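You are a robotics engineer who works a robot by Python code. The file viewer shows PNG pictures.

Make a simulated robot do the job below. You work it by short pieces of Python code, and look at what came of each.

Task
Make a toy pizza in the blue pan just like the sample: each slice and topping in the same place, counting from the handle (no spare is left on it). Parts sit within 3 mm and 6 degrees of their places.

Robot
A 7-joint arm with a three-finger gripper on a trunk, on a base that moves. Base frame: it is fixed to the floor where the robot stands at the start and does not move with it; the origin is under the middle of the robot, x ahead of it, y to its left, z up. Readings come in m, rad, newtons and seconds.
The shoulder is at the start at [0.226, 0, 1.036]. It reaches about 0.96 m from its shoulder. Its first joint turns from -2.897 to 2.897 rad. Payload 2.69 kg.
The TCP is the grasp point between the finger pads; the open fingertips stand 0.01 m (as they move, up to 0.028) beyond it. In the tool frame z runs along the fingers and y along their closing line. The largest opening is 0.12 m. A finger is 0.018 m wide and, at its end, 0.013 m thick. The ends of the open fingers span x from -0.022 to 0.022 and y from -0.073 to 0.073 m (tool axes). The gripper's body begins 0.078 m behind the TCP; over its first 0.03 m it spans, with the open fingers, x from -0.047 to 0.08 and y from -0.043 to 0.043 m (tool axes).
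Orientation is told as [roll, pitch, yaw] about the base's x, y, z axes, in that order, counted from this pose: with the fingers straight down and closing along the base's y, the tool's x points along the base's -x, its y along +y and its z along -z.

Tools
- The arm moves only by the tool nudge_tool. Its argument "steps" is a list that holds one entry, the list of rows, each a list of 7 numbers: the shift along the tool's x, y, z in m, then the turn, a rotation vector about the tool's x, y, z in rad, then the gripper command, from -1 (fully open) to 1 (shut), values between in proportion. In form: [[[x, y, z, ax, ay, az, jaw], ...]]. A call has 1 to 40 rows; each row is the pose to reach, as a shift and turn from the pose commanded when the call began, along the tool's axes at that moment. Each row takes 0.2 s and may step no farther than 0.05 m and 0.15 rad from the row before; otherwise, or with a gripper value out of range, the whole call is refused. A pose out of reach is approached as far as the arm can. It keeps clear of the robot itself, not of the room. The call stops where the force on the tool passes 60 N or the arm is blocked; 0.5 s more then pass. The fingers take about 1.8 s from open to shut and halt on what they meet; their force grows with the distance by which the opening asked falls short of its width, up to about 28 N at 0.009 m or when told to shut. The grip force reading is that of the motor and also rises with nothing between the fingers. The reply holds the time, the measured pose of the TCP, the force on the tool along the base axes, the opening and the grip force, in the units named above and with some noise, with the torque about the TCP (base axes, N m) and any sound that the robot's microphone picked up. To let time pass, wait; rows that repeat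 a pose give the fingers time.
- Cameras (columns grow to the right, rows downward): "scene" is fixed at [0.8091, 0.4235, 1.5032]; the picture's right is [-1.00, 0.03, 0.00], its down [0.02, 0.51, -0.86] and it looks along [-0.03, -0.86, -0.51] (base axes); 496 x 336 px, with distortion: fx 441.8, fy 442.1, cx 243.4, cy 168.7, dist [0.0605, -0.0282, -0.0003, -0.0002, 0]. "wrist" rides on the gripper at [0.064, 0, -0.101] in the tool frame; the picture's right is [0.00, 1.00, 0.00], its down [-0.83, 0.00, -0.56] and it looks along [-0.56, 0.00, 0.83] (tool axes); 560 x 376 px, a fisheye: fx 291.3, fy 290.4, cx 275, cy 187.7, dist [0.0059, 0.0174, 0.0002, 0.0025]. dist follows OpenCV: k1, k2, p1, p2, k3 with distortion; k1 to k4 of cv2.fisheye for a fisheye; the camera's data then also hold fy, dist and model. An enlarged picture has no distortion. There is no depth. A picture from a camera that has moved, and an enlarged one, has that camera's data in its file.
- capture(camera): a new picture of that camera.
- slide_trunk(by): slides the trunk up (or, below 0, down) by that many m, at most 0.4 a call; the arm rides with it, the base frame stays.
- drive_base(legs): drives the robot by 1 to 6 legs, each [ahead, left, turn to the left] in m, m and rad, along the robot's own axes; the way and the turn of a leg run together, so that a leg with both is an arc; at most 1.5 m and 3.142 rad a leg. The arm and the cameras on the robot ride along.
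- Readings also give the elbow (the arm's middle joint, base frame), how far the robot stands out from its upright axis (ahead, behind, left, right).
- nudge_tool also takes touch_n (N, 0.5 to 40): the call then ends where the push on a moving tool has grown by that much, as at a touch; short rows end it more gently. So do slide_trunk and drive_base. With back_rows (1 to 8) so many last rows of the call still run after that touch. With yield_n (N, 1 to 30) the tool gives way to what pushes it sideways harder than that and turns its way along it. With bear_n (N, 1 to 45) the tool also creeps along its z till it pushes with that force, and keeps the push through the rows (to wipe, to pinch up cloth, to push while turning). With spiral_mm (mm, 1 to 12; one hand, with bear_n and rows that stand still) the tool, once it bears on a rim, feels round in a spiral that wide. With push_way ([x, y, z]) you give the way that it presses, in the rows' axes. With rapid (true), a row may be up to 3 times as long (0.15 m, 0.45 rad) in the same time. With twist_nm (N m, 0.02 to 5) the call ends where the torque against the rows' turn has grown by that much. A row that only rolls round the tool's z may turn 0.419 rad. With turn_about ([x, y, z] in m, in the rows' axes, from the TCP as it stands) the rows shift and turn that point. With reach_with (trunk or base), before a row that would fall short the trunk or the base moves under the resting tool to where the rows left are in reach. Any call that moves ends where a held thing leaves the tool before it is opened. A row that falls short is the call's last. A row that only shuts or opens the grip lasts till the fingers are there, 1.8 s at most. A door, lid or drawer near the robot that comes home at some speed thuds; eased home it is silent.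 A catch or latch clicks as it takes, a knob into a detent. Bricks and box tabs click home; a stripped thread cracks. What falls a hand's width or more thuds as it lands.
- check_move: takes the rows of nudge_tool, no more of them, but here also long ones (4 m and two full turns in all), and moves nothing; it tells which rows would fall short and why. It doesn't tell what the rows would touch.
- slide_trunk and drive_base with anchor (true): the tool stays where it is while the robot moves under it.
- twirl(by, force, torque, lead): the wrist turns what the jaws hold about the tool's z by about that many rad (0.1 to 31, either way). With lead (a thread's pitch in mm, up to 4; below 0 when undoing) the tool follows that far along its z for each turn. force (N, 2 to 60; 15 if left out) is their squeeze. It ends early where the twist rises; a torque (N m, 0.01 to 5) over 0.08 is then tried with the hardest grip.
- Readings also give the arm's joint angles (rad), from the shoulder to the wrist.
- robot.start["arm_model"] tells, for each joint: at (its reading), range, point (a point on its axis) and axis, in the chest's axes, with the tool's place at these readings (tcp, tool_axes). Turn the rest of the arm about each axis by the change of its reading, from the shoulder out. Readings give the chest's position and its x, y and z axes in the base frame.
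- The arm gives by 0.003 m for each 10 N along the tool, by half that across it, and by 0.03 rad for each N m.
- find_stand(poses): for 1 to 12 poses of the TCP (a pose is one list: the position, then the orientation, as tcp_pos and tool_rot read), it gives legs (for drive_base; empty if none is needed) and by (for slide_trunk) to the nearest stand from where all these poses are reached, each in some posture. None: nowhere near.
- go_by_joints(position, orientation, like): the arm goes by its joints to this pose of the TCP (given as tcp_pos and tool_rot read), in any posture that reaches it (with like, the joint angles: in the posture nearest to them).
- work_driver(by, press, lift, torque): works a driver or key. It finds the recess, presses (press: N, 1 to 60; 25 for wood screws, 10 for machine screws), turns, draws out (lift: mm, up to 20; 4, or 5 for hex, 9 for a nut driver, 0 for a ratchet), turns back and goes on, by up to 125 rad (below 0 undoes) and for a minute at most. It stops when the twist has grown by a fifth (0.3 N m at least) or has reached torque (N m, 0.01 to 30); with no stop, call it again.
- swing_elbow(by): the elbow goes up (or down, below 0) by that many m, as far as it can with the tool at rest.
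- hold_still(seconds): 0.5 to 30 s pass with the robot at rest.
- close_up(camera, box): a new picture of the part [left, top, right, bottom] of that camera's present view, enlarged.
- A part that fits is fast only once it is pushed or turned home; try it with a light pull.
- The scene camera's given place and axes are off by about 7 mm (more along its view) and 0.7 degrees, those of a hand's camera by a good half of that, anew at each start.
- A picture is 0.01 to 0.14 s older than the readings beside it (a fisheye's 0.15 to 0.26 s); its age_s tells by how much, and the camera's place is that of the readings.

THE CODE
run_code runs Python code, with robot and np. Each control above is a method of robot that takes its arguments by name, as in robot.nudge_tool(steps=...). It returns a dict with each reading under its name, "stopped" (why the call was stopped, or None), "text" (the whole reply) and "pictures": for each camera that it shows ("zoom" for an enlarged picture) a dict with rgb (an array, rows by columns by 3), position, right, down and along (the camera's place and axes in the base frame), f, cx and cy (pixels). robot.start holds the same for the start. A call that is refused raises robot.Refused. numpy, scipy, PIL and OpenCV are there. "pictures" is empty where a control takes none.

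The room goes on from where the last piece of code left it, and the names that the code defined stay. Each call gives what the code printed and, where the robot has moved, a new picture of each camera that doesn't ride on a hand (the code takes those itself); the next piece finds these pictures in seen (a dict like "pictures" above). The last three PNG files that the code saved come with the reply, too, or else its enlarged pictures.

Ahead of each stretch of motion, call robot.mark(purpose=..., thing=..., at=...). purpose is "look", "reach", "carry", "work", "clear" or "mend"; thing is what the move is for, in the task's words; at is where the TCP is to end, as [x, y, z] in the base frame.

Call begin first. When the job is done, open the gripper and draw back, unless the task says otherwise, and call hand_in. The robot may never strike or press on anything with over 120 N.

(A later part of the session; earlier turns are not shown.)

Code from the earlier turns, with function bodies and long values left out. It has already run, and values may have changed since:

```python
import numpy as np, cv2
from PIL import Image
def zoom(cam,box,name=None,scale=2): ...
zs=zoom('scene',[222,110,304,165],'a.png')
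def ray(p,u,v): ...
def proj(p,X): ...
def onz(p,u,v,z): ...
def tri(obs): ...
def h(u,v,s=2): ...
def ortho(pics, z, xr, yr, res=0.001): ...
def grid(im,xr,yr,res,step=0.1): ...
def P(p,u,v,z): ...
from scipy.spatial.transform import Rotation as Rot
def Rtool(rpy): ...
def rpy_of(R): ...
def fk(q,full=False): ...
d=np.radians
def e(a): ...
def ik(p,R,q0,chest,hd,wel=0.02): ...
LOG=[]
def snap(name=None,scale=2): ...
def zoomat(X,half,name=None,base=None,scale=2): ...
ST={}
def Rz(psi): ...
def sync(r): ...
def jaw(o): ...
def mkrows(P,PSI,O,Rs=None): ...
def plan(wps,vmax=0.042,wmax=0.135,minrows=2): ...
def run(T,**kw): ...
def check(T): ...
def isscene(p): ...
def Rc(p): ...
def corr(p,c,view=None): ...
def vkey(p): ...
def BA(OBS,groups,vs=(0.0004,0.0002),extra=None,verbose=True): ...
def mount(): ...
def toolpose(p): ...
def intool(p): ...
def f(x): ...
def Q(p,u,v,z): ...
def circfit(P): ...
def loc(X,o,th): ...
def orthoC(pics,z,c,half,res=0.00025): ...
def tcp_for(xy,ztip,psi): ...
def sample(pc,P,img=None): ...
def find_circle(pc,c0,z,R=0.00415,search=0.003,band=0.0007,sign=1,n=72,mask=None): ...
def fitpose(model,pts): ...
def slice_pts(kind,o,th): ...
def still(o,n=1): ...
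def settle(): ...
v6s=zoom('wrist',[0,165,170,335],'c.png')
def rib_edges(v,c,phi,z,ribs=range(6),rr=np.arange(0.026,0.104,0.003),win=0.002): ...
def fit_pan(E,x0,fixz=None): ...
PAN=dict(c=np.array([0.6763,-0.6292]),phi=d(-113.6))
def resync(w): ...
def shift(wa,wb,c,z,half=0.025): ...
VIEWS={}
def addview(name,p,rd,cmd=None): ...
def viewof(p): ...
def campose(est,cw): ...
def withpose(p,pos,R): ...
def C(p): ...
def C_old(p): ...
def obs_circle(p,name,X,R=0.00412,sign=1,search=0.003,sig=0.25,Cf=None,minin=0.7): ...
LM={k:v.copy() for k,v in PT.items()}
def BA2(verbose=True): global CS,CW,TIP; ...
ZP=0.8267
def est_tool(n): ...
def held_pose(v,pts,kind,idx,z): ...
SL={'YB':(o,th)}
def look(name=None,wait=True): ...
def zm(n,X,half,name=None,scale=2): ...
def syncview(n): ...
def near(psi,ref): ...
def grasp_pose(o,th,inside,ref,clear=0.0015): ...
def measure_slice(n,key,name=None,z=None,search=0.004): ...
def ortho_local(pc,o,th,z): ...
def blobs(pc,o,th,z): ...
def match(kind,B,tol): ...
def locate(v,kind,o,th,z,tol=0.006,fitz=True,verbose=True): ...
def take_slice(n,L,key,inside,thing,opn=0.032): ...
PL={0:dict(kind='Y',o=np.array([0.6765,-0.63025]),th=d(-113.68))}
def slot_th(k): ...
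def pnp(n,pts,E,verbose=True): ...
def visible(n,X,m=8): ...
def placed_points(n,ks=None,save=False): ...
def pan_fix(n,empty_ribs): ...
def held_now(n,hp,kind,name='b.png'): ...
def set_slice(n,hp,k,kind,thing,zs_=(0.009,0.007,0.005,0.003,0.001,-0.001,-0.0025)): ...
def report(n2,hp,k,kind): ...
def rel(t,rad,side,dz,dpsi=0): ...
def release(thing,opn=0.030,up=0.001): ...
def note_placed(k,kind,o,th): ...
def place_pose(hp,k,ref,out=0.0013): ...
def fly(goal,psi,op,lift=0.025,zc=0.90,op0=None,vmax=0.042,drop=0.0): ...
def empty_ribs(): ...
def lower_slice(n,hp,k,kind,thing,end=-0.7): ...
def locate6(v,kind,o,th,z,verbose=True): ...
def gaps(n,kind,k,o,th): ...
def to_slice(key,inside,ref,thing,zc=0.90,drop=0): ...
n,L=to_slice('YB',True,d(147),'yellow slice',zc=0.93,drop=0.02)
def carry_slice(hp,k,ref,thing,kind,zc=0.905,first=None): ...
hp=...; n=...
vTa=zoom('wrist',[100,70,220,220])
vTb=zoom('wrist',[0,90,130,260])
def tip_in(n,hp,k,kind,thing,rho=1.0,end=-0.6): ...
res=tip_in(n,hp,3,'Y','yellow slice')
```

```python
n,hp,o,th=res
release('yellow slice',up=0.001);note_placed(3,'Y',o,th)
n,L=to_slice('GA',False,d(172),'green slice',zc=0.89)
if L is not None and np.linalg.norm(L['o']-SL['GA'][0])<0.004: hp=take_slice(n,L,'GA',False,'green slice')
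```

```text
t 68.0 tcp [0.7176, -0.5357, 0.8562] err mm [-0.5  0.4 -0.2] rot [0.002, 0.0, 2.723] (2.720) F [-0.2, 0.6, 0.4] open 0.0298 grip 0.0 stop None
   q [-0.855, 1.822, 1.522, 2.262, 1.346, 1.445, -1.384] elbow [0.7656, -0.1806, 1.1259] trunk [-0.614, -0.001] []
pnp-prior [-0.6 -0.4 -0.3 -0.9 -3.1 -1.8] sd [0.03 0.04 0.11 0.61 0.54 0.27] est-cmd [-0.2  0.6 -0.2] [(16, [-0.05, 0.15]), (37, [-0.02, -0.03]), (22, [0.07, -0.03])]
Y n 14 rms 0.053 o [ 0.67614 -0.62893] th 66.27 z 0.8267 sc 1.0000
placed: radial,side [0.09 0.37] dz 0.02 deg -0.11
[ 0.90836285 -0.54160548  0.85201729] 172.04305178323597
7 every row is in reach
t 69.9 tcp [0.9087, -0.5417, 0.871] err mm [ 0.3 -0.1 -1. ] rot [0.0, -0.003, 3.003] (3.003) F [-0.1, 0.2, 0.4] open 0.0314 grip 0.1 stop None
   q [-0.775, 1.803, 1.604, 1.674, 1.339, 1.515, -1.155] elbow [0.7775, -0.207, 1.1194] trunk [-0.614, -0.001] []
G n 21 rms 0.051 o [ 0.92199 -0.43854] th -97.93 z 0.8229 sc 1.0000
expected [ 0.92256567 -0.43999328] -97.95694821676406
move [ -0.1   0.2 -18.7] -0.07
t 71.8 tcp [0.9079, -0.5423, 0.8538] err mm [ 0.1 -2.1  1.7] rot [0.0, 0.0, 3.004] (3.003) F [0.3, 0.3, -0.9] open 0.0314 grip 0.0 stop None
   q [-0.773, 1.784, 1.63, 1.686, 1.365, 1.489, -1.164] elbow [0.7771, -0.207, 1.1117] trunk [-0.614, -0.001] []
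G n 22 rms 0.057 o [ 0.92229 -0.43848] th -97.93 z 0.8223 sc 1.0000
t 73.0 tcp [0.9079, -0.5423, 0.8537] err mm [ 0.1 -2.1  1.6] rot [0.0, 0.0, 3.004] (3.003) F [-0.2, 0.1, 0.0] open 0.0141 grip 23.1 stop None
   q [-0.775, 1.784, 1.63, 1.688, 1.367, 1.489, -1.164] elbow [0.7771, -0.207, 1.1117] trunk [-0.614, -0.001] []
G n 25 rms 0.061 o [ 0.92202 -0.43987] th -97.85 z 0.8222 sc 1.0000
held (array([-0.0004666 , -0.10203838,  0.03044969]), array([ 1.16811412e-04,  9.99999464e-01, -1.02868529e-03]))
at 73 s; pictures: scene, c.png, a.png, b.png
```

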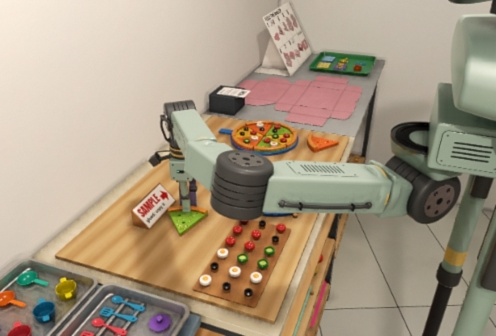

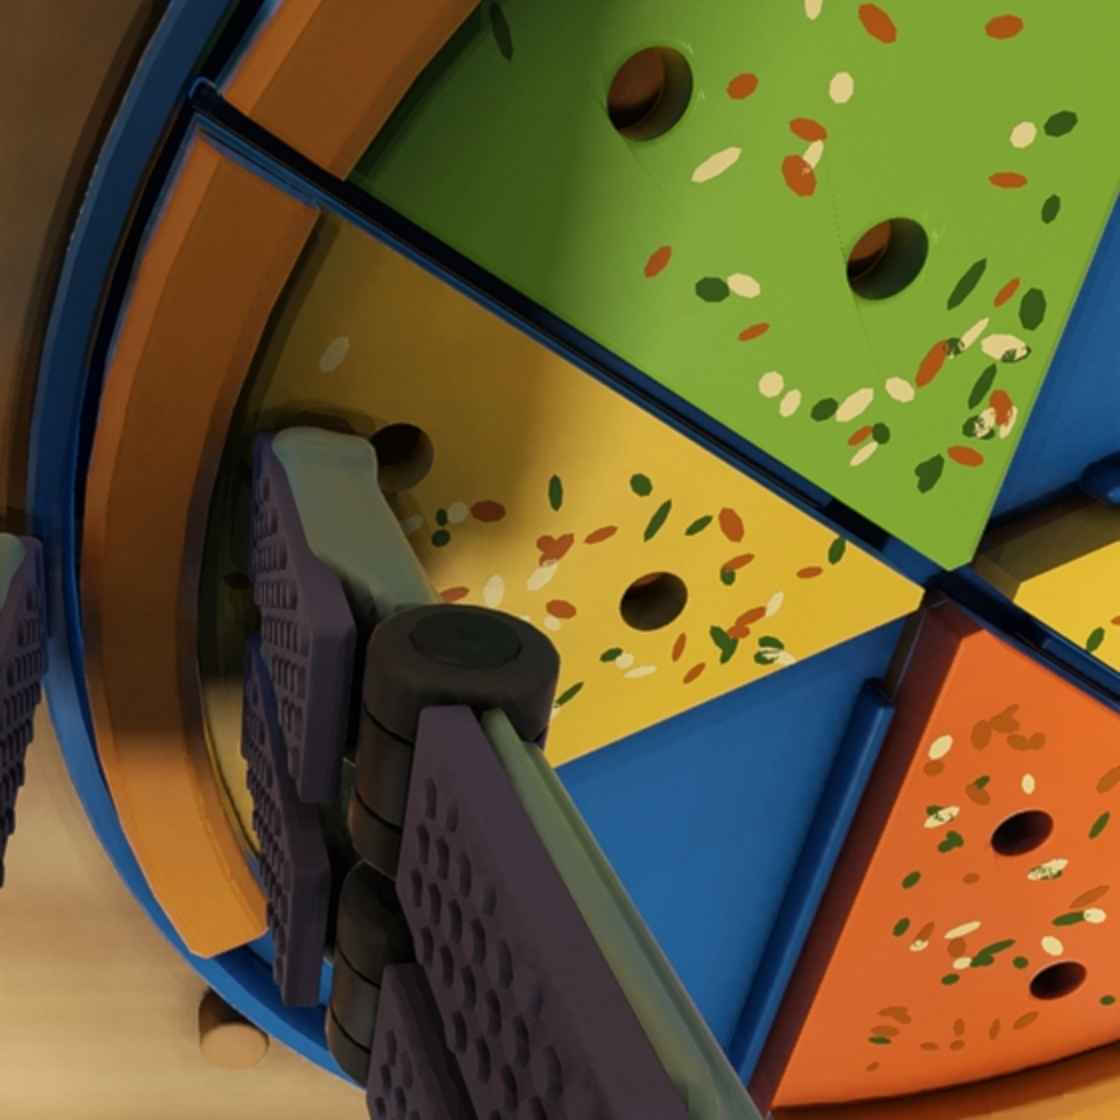

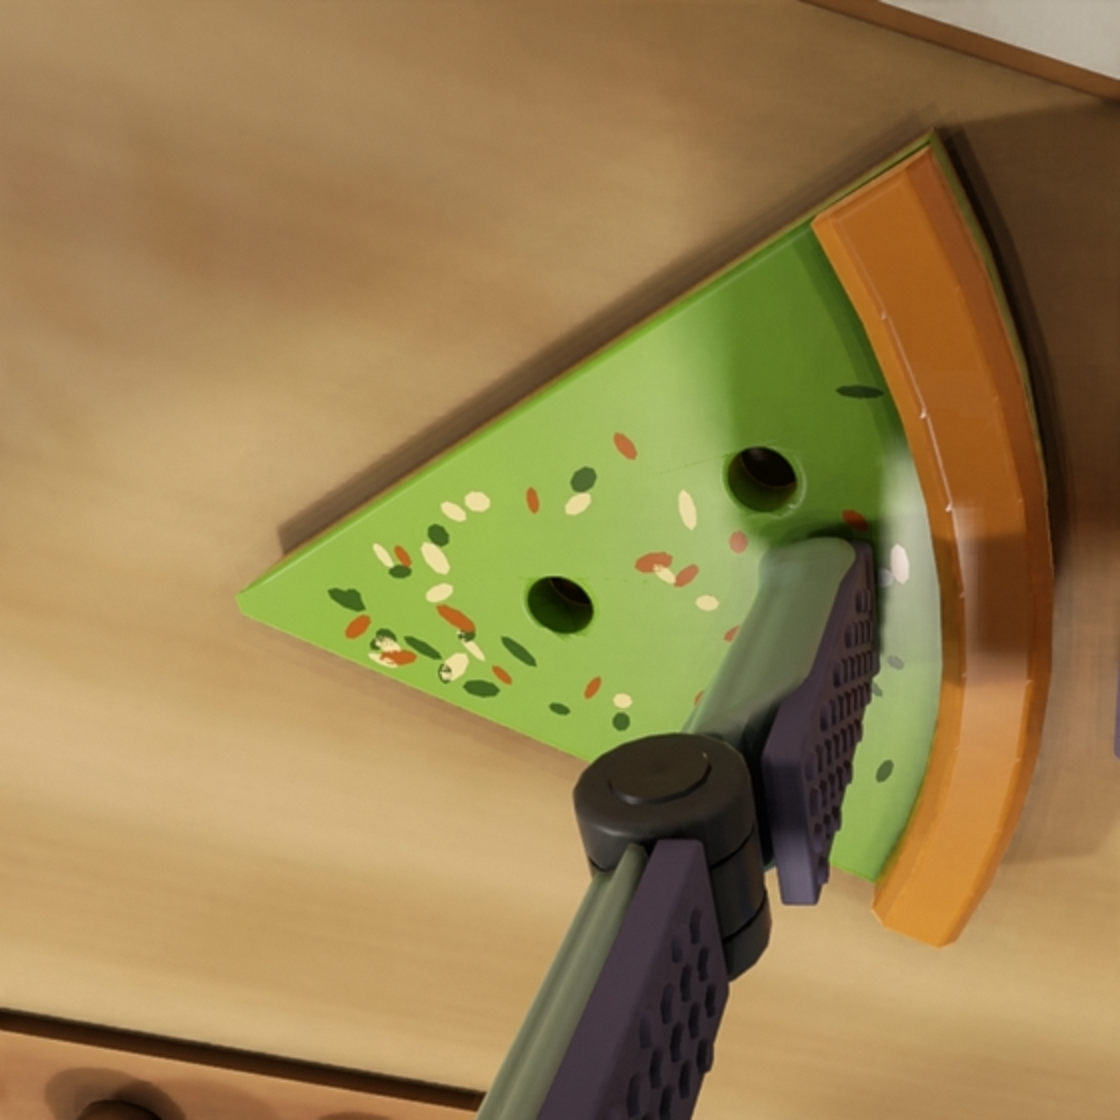

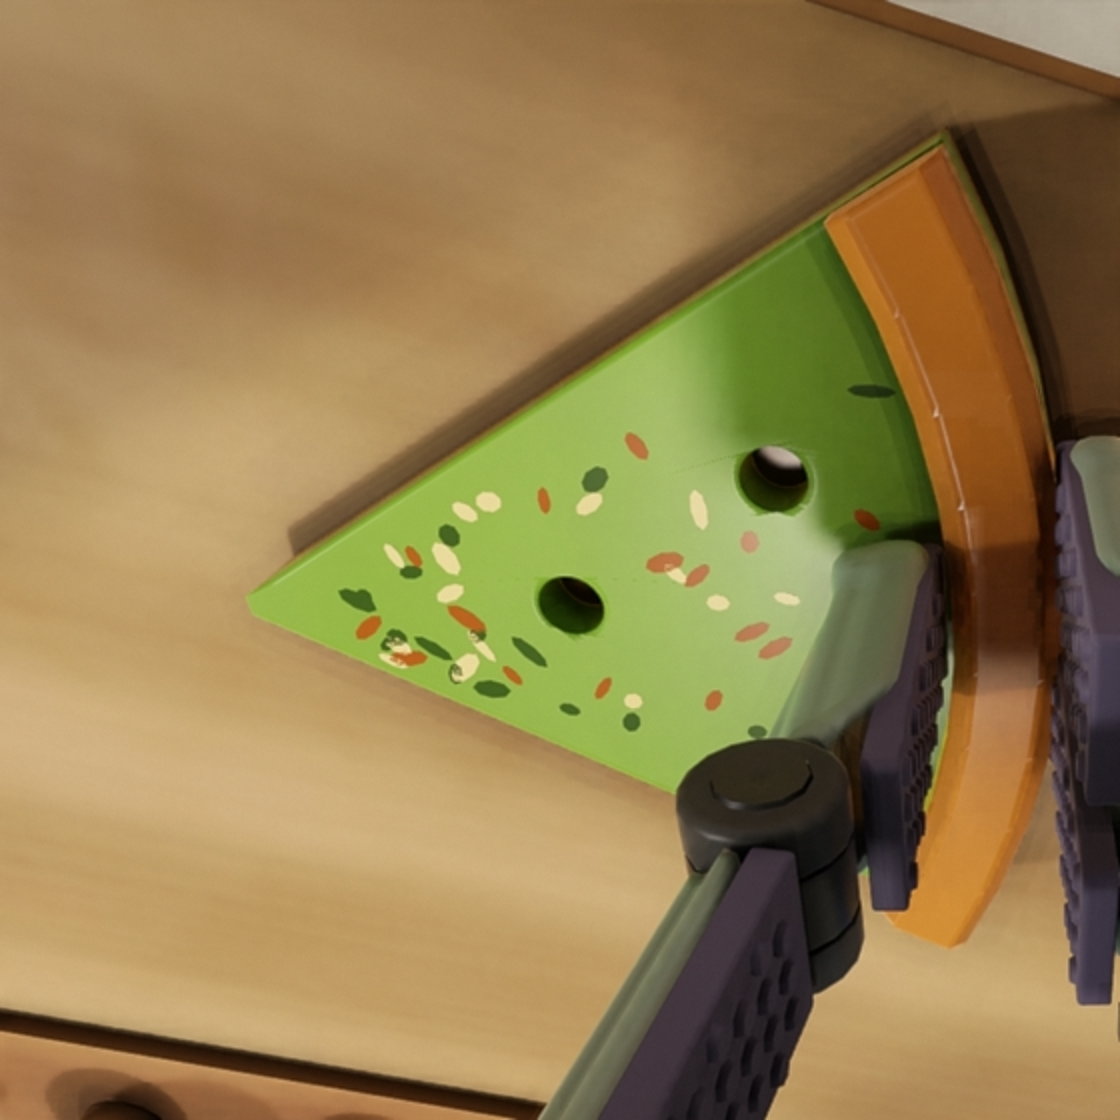

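```python
def relocate(n,pts,ks):
    for (v,W,uv),k in zip(pts,ks):
        S_=PL[k];pc=C(v);P=np.array([onz(pc,*q,ZP)[:2] for q in uv]);A=np.array([loc(x,S_['o'],S_['th']) for x in W])
        o,th,sc=fitpose(A,P);yield k,o,near(th,S_['th']),np.linalg.norm(P.mean(0)-W[:,:2].mean(0))
def placed_points(n,ks=None):
    pts=[];kk=[]
    for k,S_ in PL.items():
        if ks is not None and k not in ks: continue
        X=np.r_[S_['o']+0.055*e(S_['th']),ZP]
        if not visible(n,X,-10): continue
        v=zm(n,X,90)
        L=locate(v,S_['kind'],S_['o'],S_['th'],ZP,tol=0.004,fitz=False,verbose=False)
        if L is None or len(L['A'])<6: continue
        W=S_['o']+L['A'][:,:1]*e(S_['th'])+L['A'][:,1:]*e(S_['th']+np.pi/2)
        pts.append((v,np.c_[W,np.full(len(W),ZP)],L['uv']));kk.append(k)
    return pts,kk
FRESH={3}
def pan_fix(n,empty=None):
    pts,kk=placed_points(n)
    old=[p for p,k in zip(pts,kk) if k not in FRESH] or pts
    pnp(n,old,[],False)
    if len(old)>=2:
        for k,o,th,dv in relocate(n,pts,kk):
            if k in FRESH:
                print('slot',k,'updated by',round(dv*1e3,2),'radial,side',(loc(o,PAN['c'],slot_th(k))*1e3).round(2));PL[k].update(o=o,th=th);FRESH.discard(k)
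    print('slots seen',kk);pnp(n,old,[],True)
syncview(max(VIEWS))
n,hp,o,th=carry_slice(hp,2,d(36),'green slice','G')
```

```text
[ 0.61318777 -0.54405159  0.85714969] 36.37111155866206
23 every row is in reach
t 78.1 tcp [0.6127, -0.5449, 0.8709] err mm [-0.5 -0.8  1.8] rot [0.0, 0.0, 0.633] (0.635) F [0.9, 0.3, -0.5] open 0.0141 grip 23.6 stop None
   q [-0.691, 1.674, 1.367, 2.457, 1.347, 1.621, 0.323] elbow [0.7895, -0.2313, 1.0809] trunk [-0.614, -0.001] []
slot 3 updated by 0.05 radial,side [0.03 0.39]
slots seen [0, 4, 1, 3]
pnp-prior [-0.8  1.3 -0.5 -0.4 -2.9  0.2] sd [0.03 0.03 0.1  0.59 0.31 0.22] est-cmd [-0.9  0.7  0.8] [(26, [0.03, -0.01]), (33, [-0.01, 0.02]), (28, [-0.02, -0.02])]
G n 28 rms 0.048 o [ 0.67304 -0.62519] th 126.25 z 0.8396 sc 1.0000
slip mm [ 0.12  0.06 -0.15] [-1.6 -0.   1.2]
tool [ 6.122e-01 -5.433e-01  8.699e-01  2.000e-04 -4.100e-03  6.342e-01]
slice: radial,side(apex),side(crust) mm [5.21 0.39] 0.17 dz mm 12.91 deg -0.13 F [1.0, -0.4, -0.4]
at 79 s; pictures: scene, a.png, b.png
```

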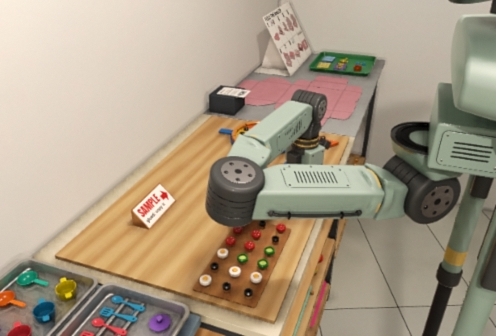

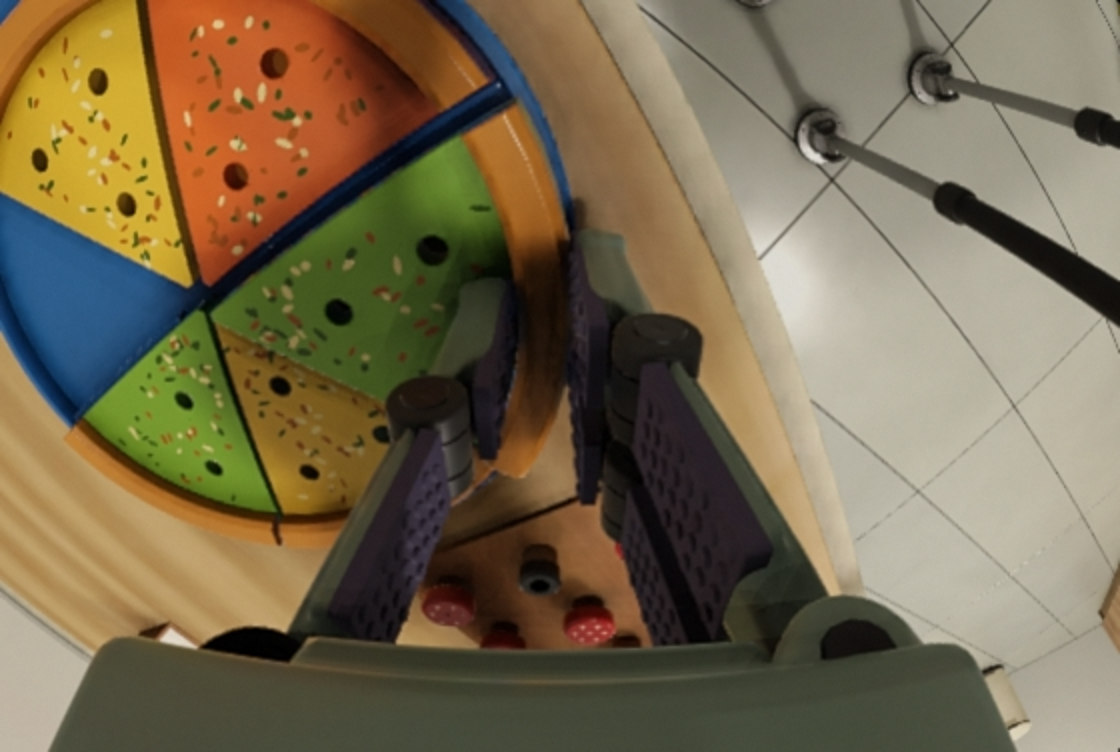

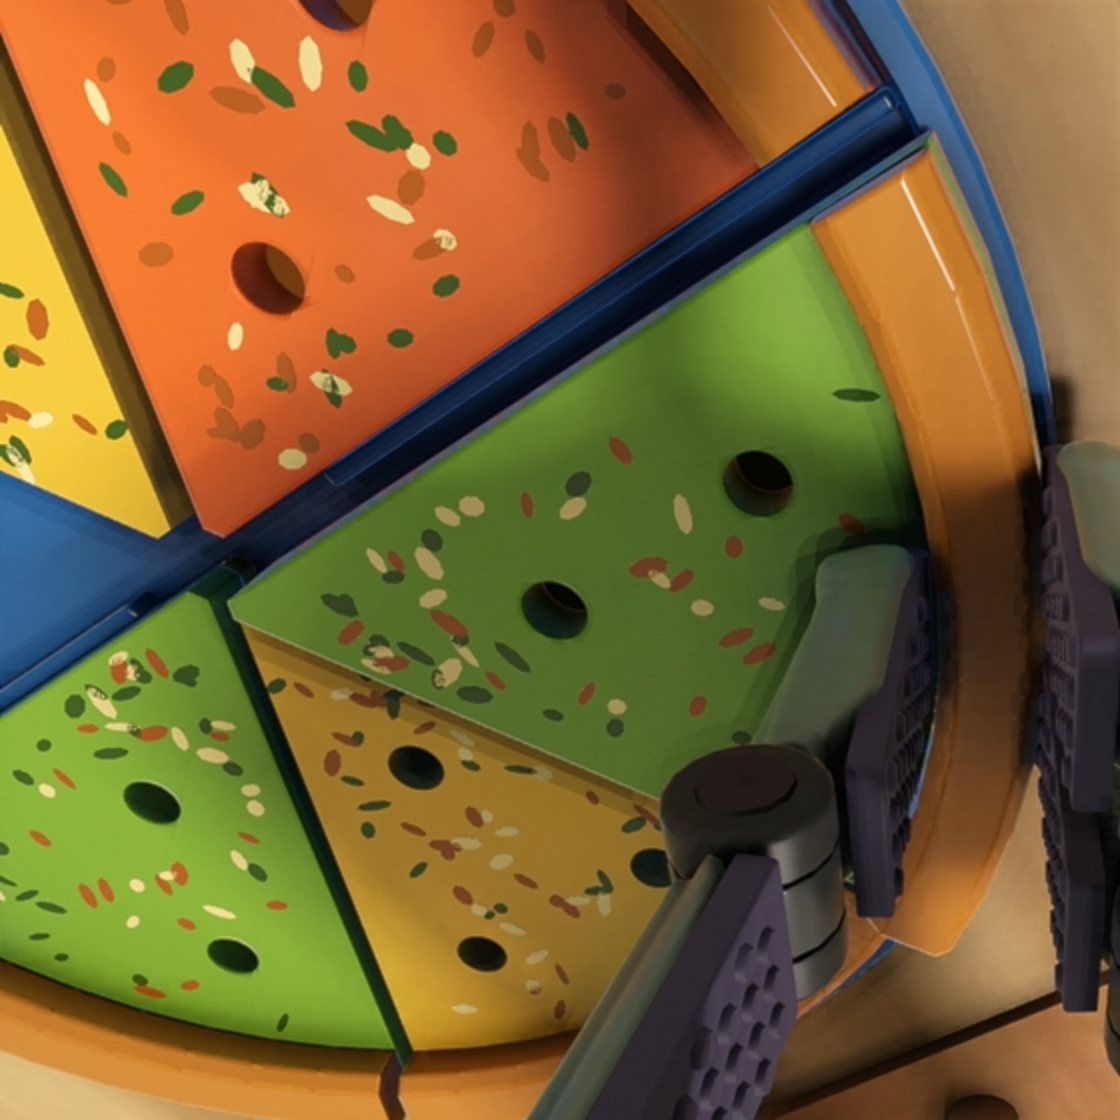

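```python
res=tip_in(n,hp,2,'G','green slice',end=-0.4)
```

```text
None [0.6155, -0.5481, 0.8579] [0.0, 0.0, 0.633] [0.4, 0.1, -0.7] [-0.04, -0.02, 0.08]
slots seen [0, 4, 1, 3]
pnp-prior [-0.8  1.2 -0.5 -0.6 -3.   1.6] sd [0.03 0.02 0.07 0.44 0.28 0.2 ] est-cmd [-0.1 -1.   0.5] [(28, [0.03, 0.01]), (36, [-0.0, 0.01]), (27, [-0.02, -0.04]), (21, [-0.01, 0.01])]
G n 28 rms 0.045 o [ 0.67586 -0.62928] th 126.40 z 0.8267 sc 1.0000
slip mm [-0.02 -0.02 -0.06] [ 0.1 -0.   0.9]
tool [ 0.6149 -0.5476  0.8571  0.0011 -0.0028  0.6367]
slice: radial,side(apex),side(crust) mm [0.25 0.55] 0.59 dz mm 0.02 deg 0.03 F [-0.2, 0.0, 0.6]
6dof n 28 rms 0.033 roll,pitch deg [-0.27 -0.17] sd [0.1  0.08]
+in from rib axis mm 1.21 bottom over floor -0.08
+out from rib axis mm 1.05 bottom over floor -0.06
-in from rib axis mm 2.06 bottom over floor 0.02
-out from rib axis mm 2.24 bottom over floor 0.44
crust foot r 110.29 h 0.23
at 82 s; pictures: scene, b.png
```

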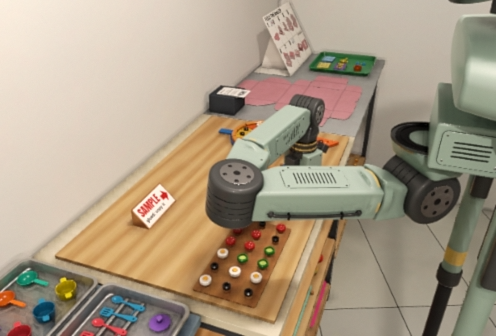

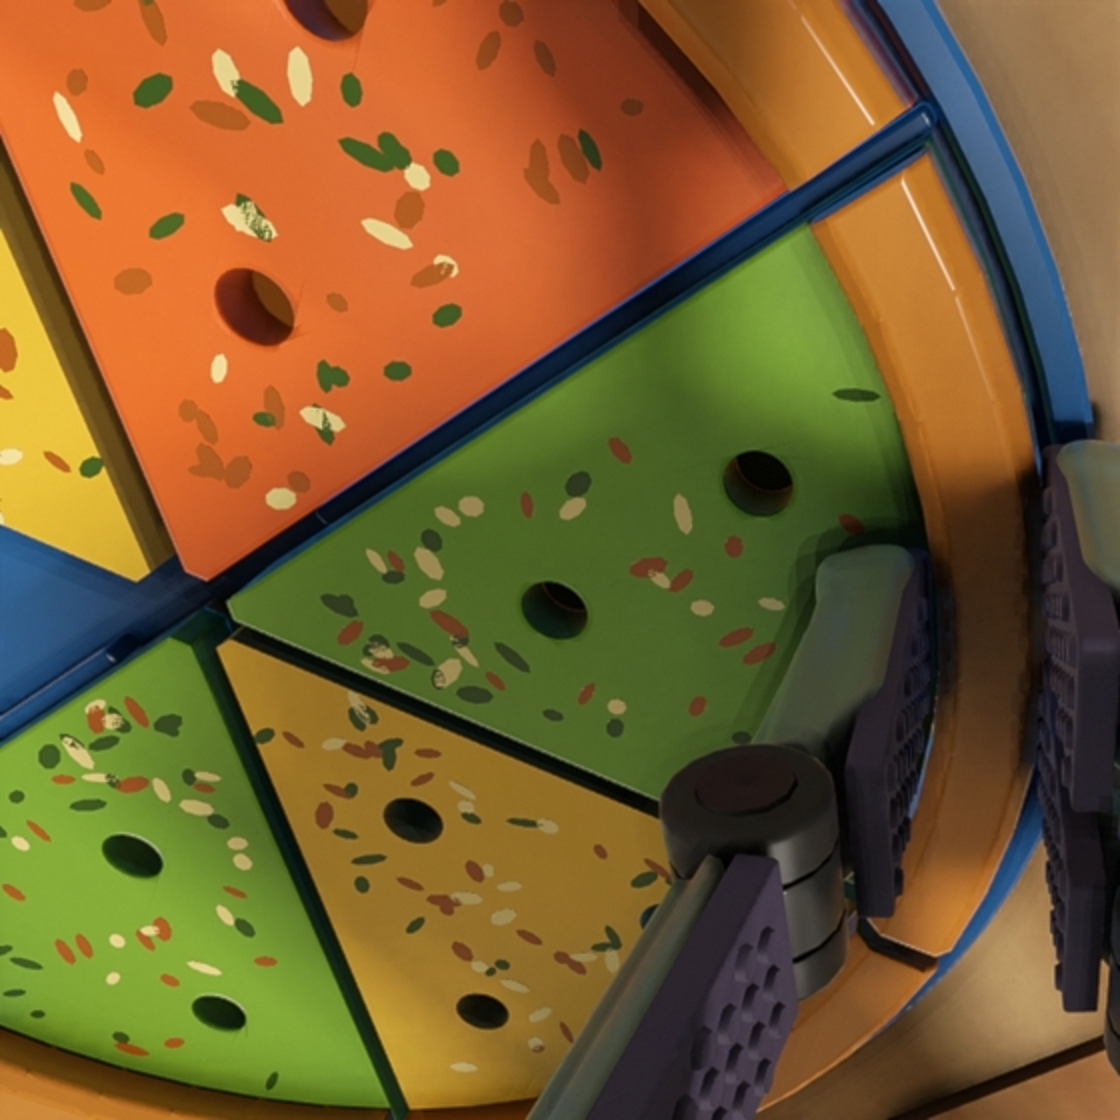

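```python
n,hp,o,th=res
release('green slice',up=0);note_placed(2,'G',o,th);FRESH.add(2)
print([LM['SS%d'%i].round(4) for i in range(5)])
n,L=to_slice('OB',True,d(90),'orange slice',zc=0.895,drop=0.008)
vS1=zm(n,[0.675,-0.96,0.83],150,'c.png')
```

```text
t 82.5 tcp [0.6155, -0.5481, 0.8579] err mm [ 0.5 -1.6  1.3] rot [0.001, 0.0, 0.635] (0.636) F [0.2, 0.0, -0.2] open 0.0305 grip 0.0 stop None
   q [-0.686, 1.66, 1.41, 2.449, 1.389, 1.604, 0.33] elbow [0.7932, -0.2326, 1.0769] trunk [-0.614, -0.001] []
slots seen [0, 4, 1, 3]
pnp-prior [-0.9  1.2 -0.5 -0.5 -3.   1.7] sd [0.03 0.02 0.07 0.46 0.28 0.2 ] est-cmd [-0.1 -1.   0.5] [(28, [0.03, 0.01]), (38, [-0.01, 0.01]), (29, [-0.02, -0.03]), (17, [0.01, 0.02])]
G n 25 rms 0.045 o [ 0.67587 -0.62924] th 126.44 z 0.8267 sc 1.0000
placed: radial,side [0.27 0.52] dz 0.0 deg 0.06
[array([ 0.5987, -0.949 ,  0.8354]), array([ 0.6139, -0.9142,  0.8354]), array([ 0.6229, -1.0199,  0.8354]), array([ 0.6686, -0.9136,  0.8354]), array([ 0.7107, -0.9773,  0.8354])]
[ 0.524204   -0.91179368  0.85201729] 89.42158304715588
14 every row is in reach
t 85.6 tcp [0.525, -0.9121, 0.8698] err mm [ 0.8 -0.3 -2.2] rot [-0.003, -0.002, 1.559] (1.561) F [-1.0, -0.5, -0.9] open 0.0313 grip 0.1 stop None
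   q [0.396, 1.765, 1.646, 1.26, 1.365, 1.562, -0.466] elbow [0.6579, -0.5814, 1.1048] trunk [-0.614, -0.001] []
O n 9 rms 0.031 o [ 0.42292 -0.91162] th -0.51 z 0.8220 sc 1.0000
expected [ 0.42300916 -0.91077206] -0.5784169528441142
at 86 s; pictures: scene, a.png, b.png, c.png
```

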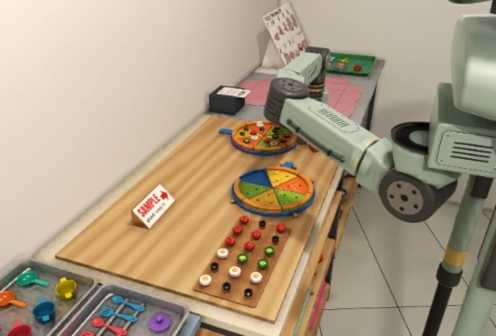

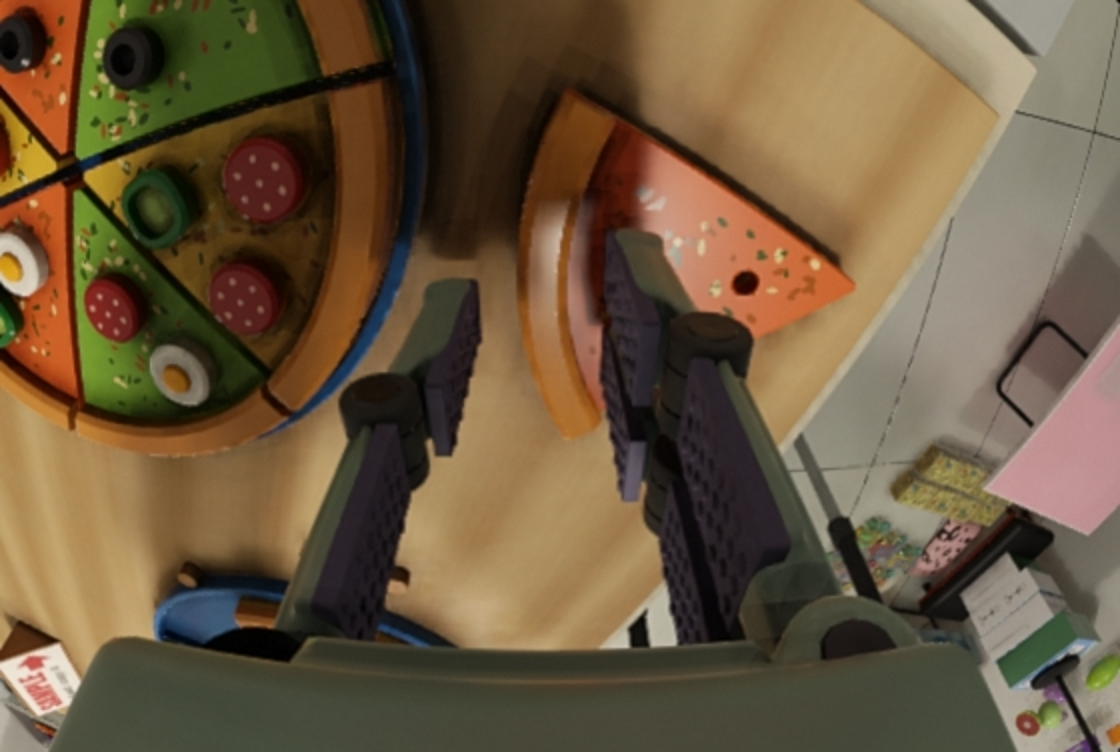

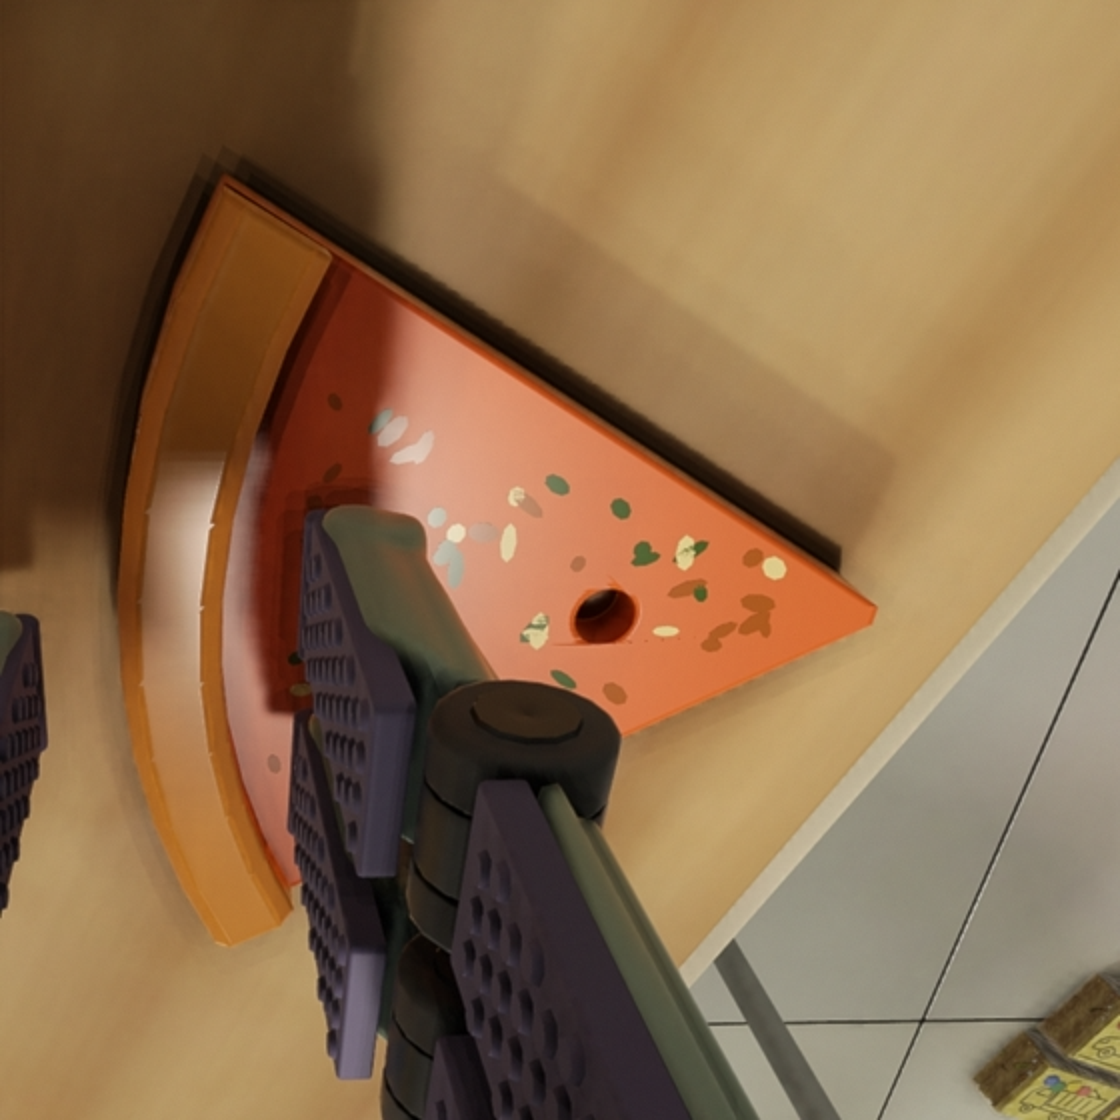

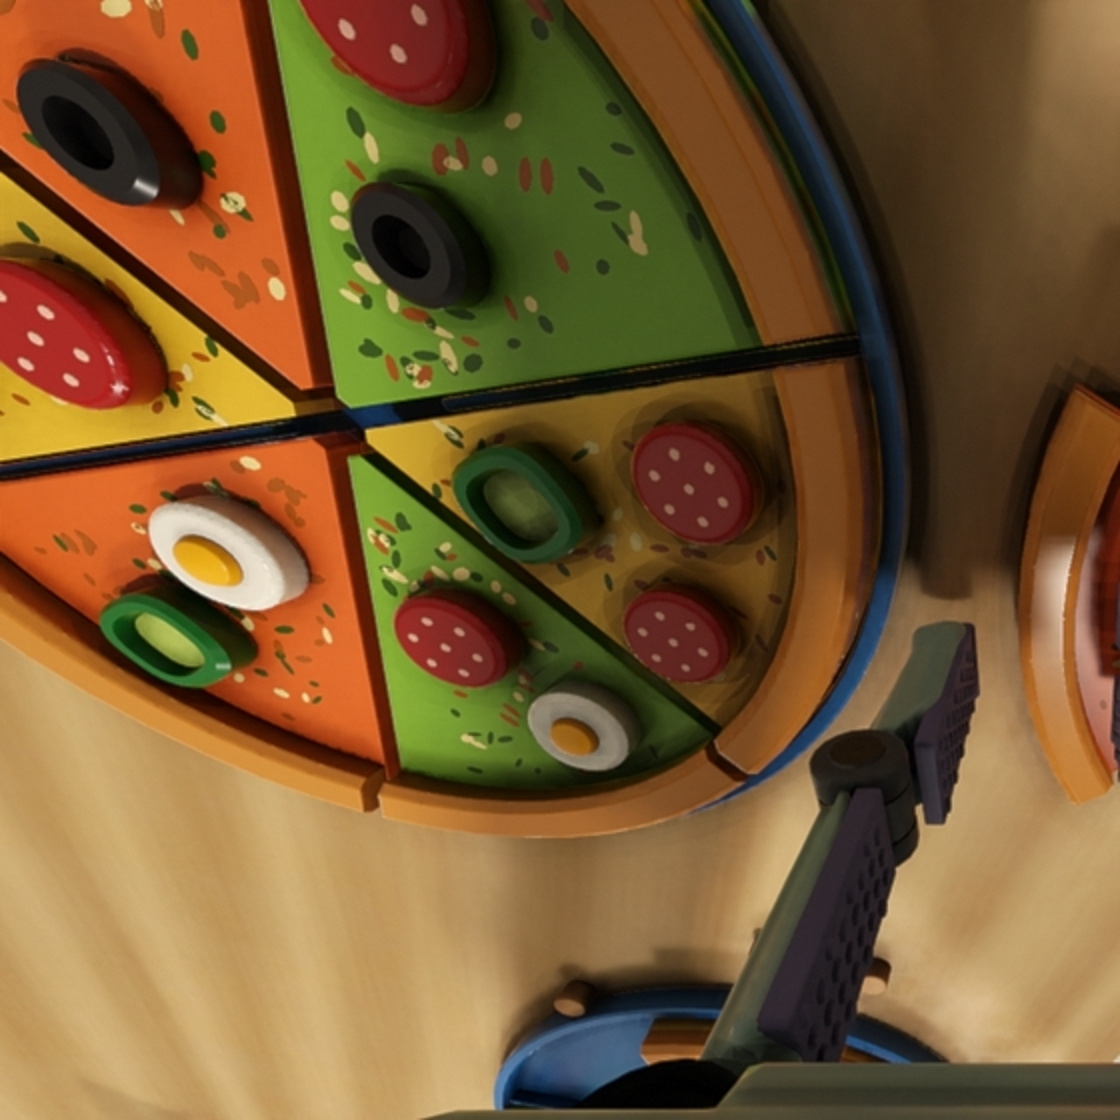

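```python
nS=n;LOB=L
vS2=zm(n,[0.64,-0.945,0.835],50);vS3=zm(n,[0.73,-0.92,0.835],45);vS4=zm(n,[0.605,-0.93,0.835],55);vS5=zm(n,[0.67,-0.90,0.835],50)
for k,kind in [(2,'G'),(3,'Y'),(4,'G'),(5,'O'),(1,'O')]:
    t=d(-23.6-60*k);print(k,end=' ');locate(vS1,kind,np.array([0.670,-0.9585]),t,ZP,tol=0.008)
a=orthoC([vS1,vS5,vS4,vS3,vS2],0.8354,(0.670,-0.9585),0.12,0.00021)
Image.fromarray(a).save('a.png')
b=orthoC([zs,v6s],0.8354,(0.670,-0.9585),0.12,0.00021)
Image.fromarray(b).save('b.png')
b=orthoC([zs],0.8354,(0.670,-0.9585),0.18,0.00032)
Image.fromarray(b).save('c.png')
```

```text
2 G n 22 rms 0.059 o [ 0.67358 -0.96231] th -143.43 z 0.8254 sc 1.0000
3 Y n 4 rms 0.087 o [ 0.67323 -0.96117] th -203.60 z 0.8257 sc 1.0001
4 G n 12 rms 0.067 o [ 0.67449 -0.96025] th -263.43 z 0.8251 sc 1.0000
5 O n 8 rms 0.059 o [ 0.67598 -0.96065] th -323.46 z 0.8253 sc 1.0000
1 O n 4 rms 0.032 o [ 0.67463 -0.96323] th -83.56 z 0.8254 sc 1.0000
at 86 s; pictures: a.png, b.png, c.png
```

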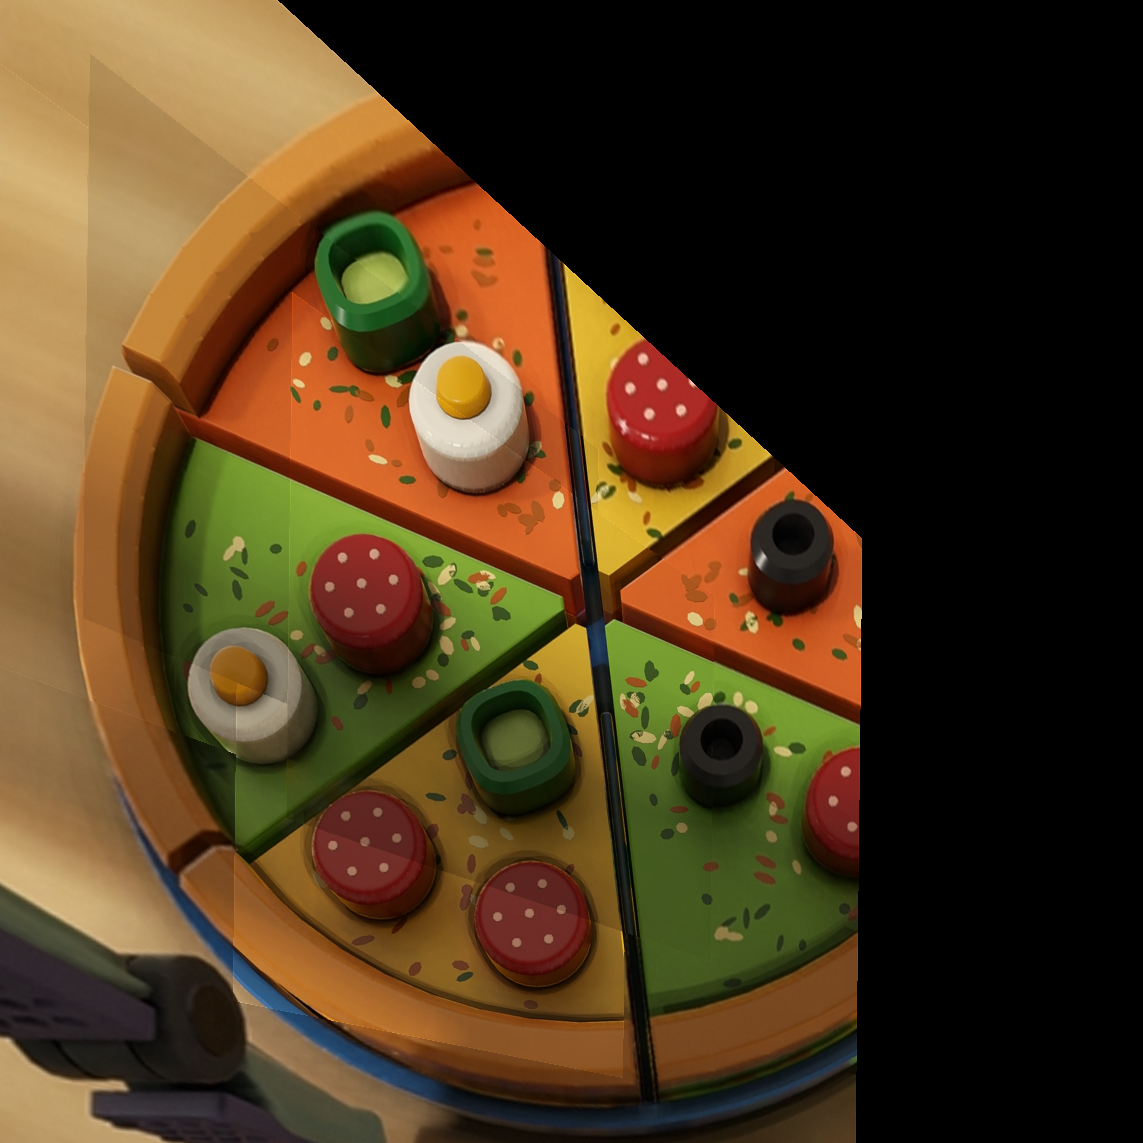

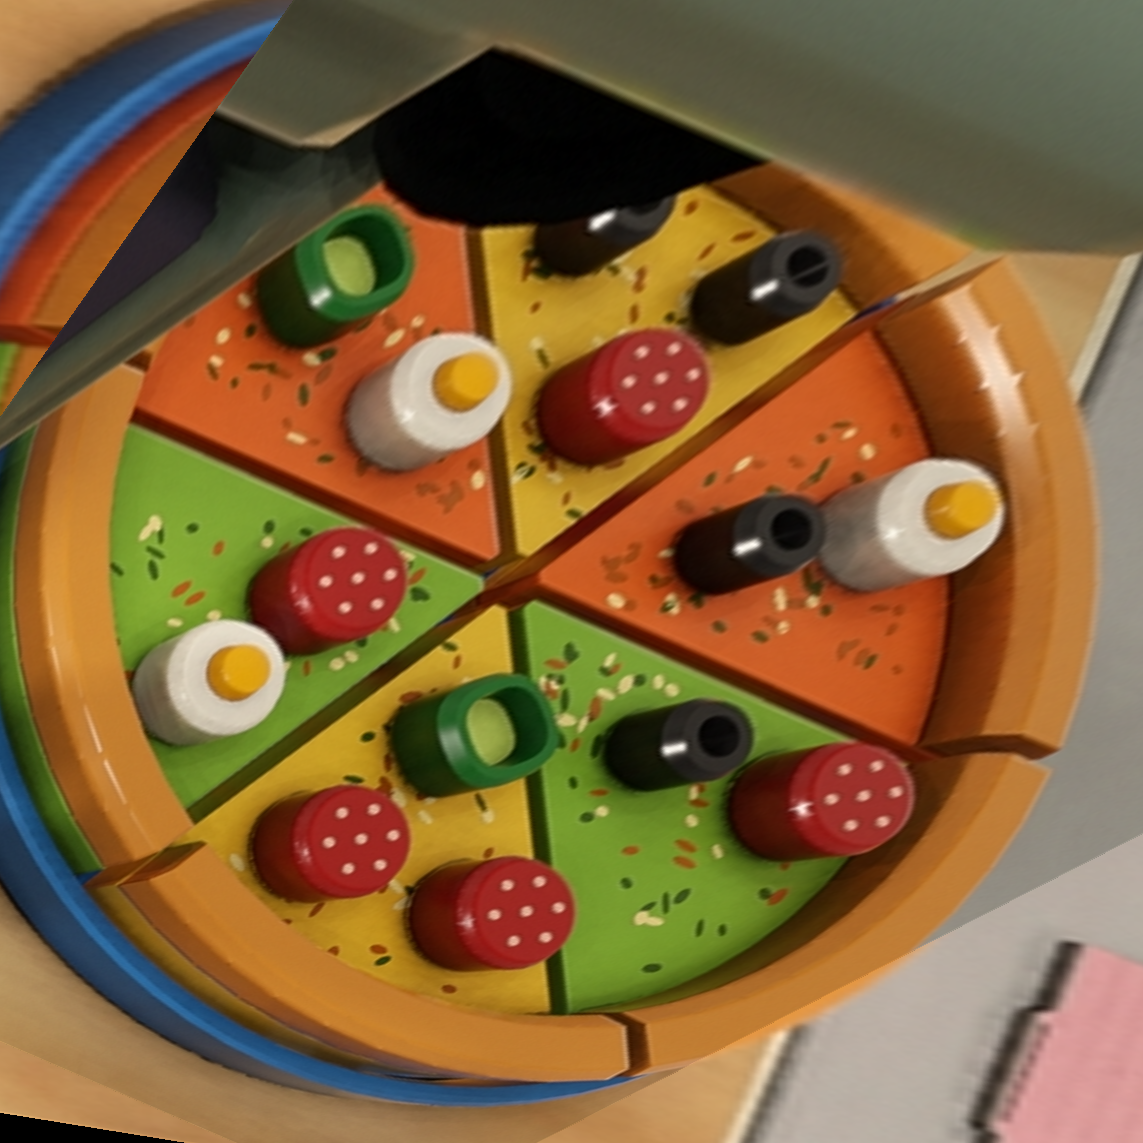

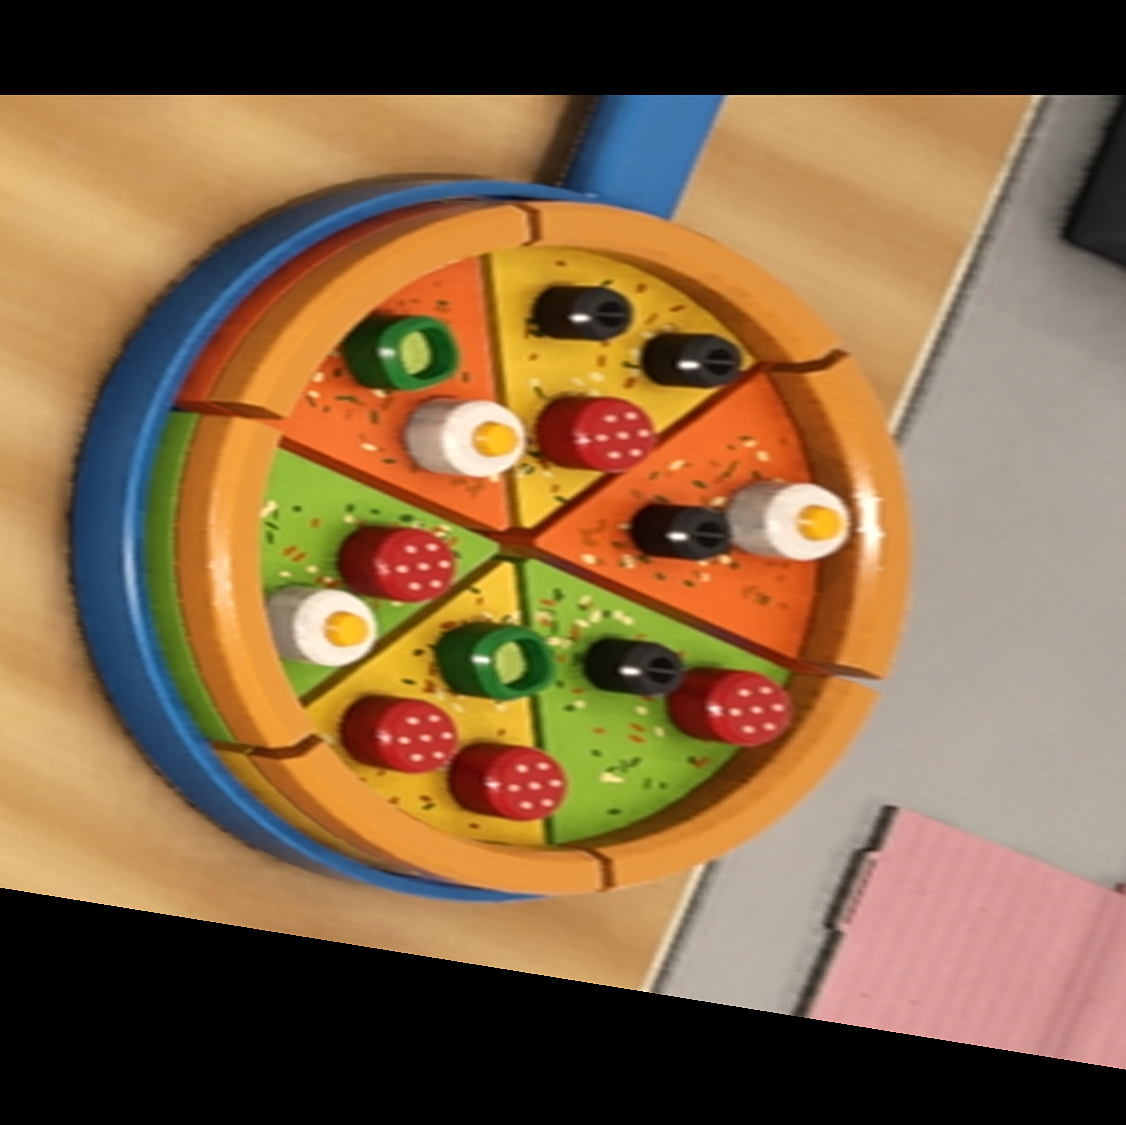

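```python
hp=take_slice(nS,LOB,'OB',True,'orange slice')
if hp is not None:
    syncview(max(VIEWS))
    n,hp,o,th=carry_slice(hp,5,d(36),'orange slice','O')
```

```text
move [ -1.3  -0.1 -18.5] 0.16
t 87.5 tcp [0.5235, -0.9117, 0.853] err mm [-0.6  0.8  1.8] rot [-0.002, -0.001, 1.565] (1.562) F [1.4, 0.2, 2.4] open 0.0313 grip 0.1 stop None
   q [0.393, 1.742, 1.663, 1.276, 1.382, 1.536, -0.485] elbow [0.6619, -0.5808, 1.0933] trunk [-0.614, -0.001] []
O n 7 rms 0.026 o [ 0.42397 -0.9112 ] th -0.59 z 0.8224 sc 1.0000
t 88.7 tcp [0.5235, -0.9117, 0.8528] err mm [-0.6  0.8  1.6] rot [-0.002, -0.001, 1.565] (1.562) F [0.7, -0.1, -0.1] open 0.0161 grip 23.9 stop None
   q [0.393, 1.742, 1.663, 1.276, 1.382, 1.534, -0.485] elbow [0.6619, -0.5808, 1.0933] trunk [-0.614, -0.001] []
O n 11 rms 0.051 o [ 0.42429 -0.91119] th -0.53 z 0.8228 sc 1.0000
held (array([0.0001137 , 0.10031686, 0.02895084]), array([ 0.00434661, -0.99998946,  0.00148145]))
[ 0.7387588  -0.71281672  0.85565084] 36.626848059979274
14 every row is in reach
t 92.0 tcp [0.7387, -0.7121, 0.8685] err mm [-0.1  0.7  0.8] rot [0.001, -0.001, 0.636] (0.639) F [-0.1, -0.1, -1.0] open 0.0161 grip 24.2 stop None
   q [-0.342, 1.721, 1.527, 1.749, 1.415, 1.588, 0.689] elbow [0.7926, -0.3595, 1.0926] trunk [-0.614, -0.001] []
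slot 2 updated by 0.08 radial,side [0.3  0.48]
slots seen [0, 4, 1, 3, 2]
pnp-prior [-1.5 -0.4 -0.1 -1.3 -1.  -0. ] sd [0.05 0.05 0.1  0.81 0.59 0.39] est-cmd [-1.5 -0.4  0. ] [(14, [0.05, 0.0]), (18, [-0.04, -0.02]), (18, [-0.01, -0.03]), (10, [0.02, 0.09])]
O n 15 rms 0.031 o [ 0.67762 -0.63255] th -53.84 z 0.8387 sc 1.0000
slip mm [-0.01  0.    0.04] [ 1.1  0.  -1.4]
tool [ 7.373e-01 -7.132e-01  8.677e-01 -1.000e-04 -1.800e-03  6.365e-01]
slice: radial,side(apex),side(crust) mm [ 3.43 -1.06] -1.45 dz mm 12.0 deg -0.22 F [-0.8, 0.2, -1.1]
at 92 s; pictures: scene, a.png, b.png
```

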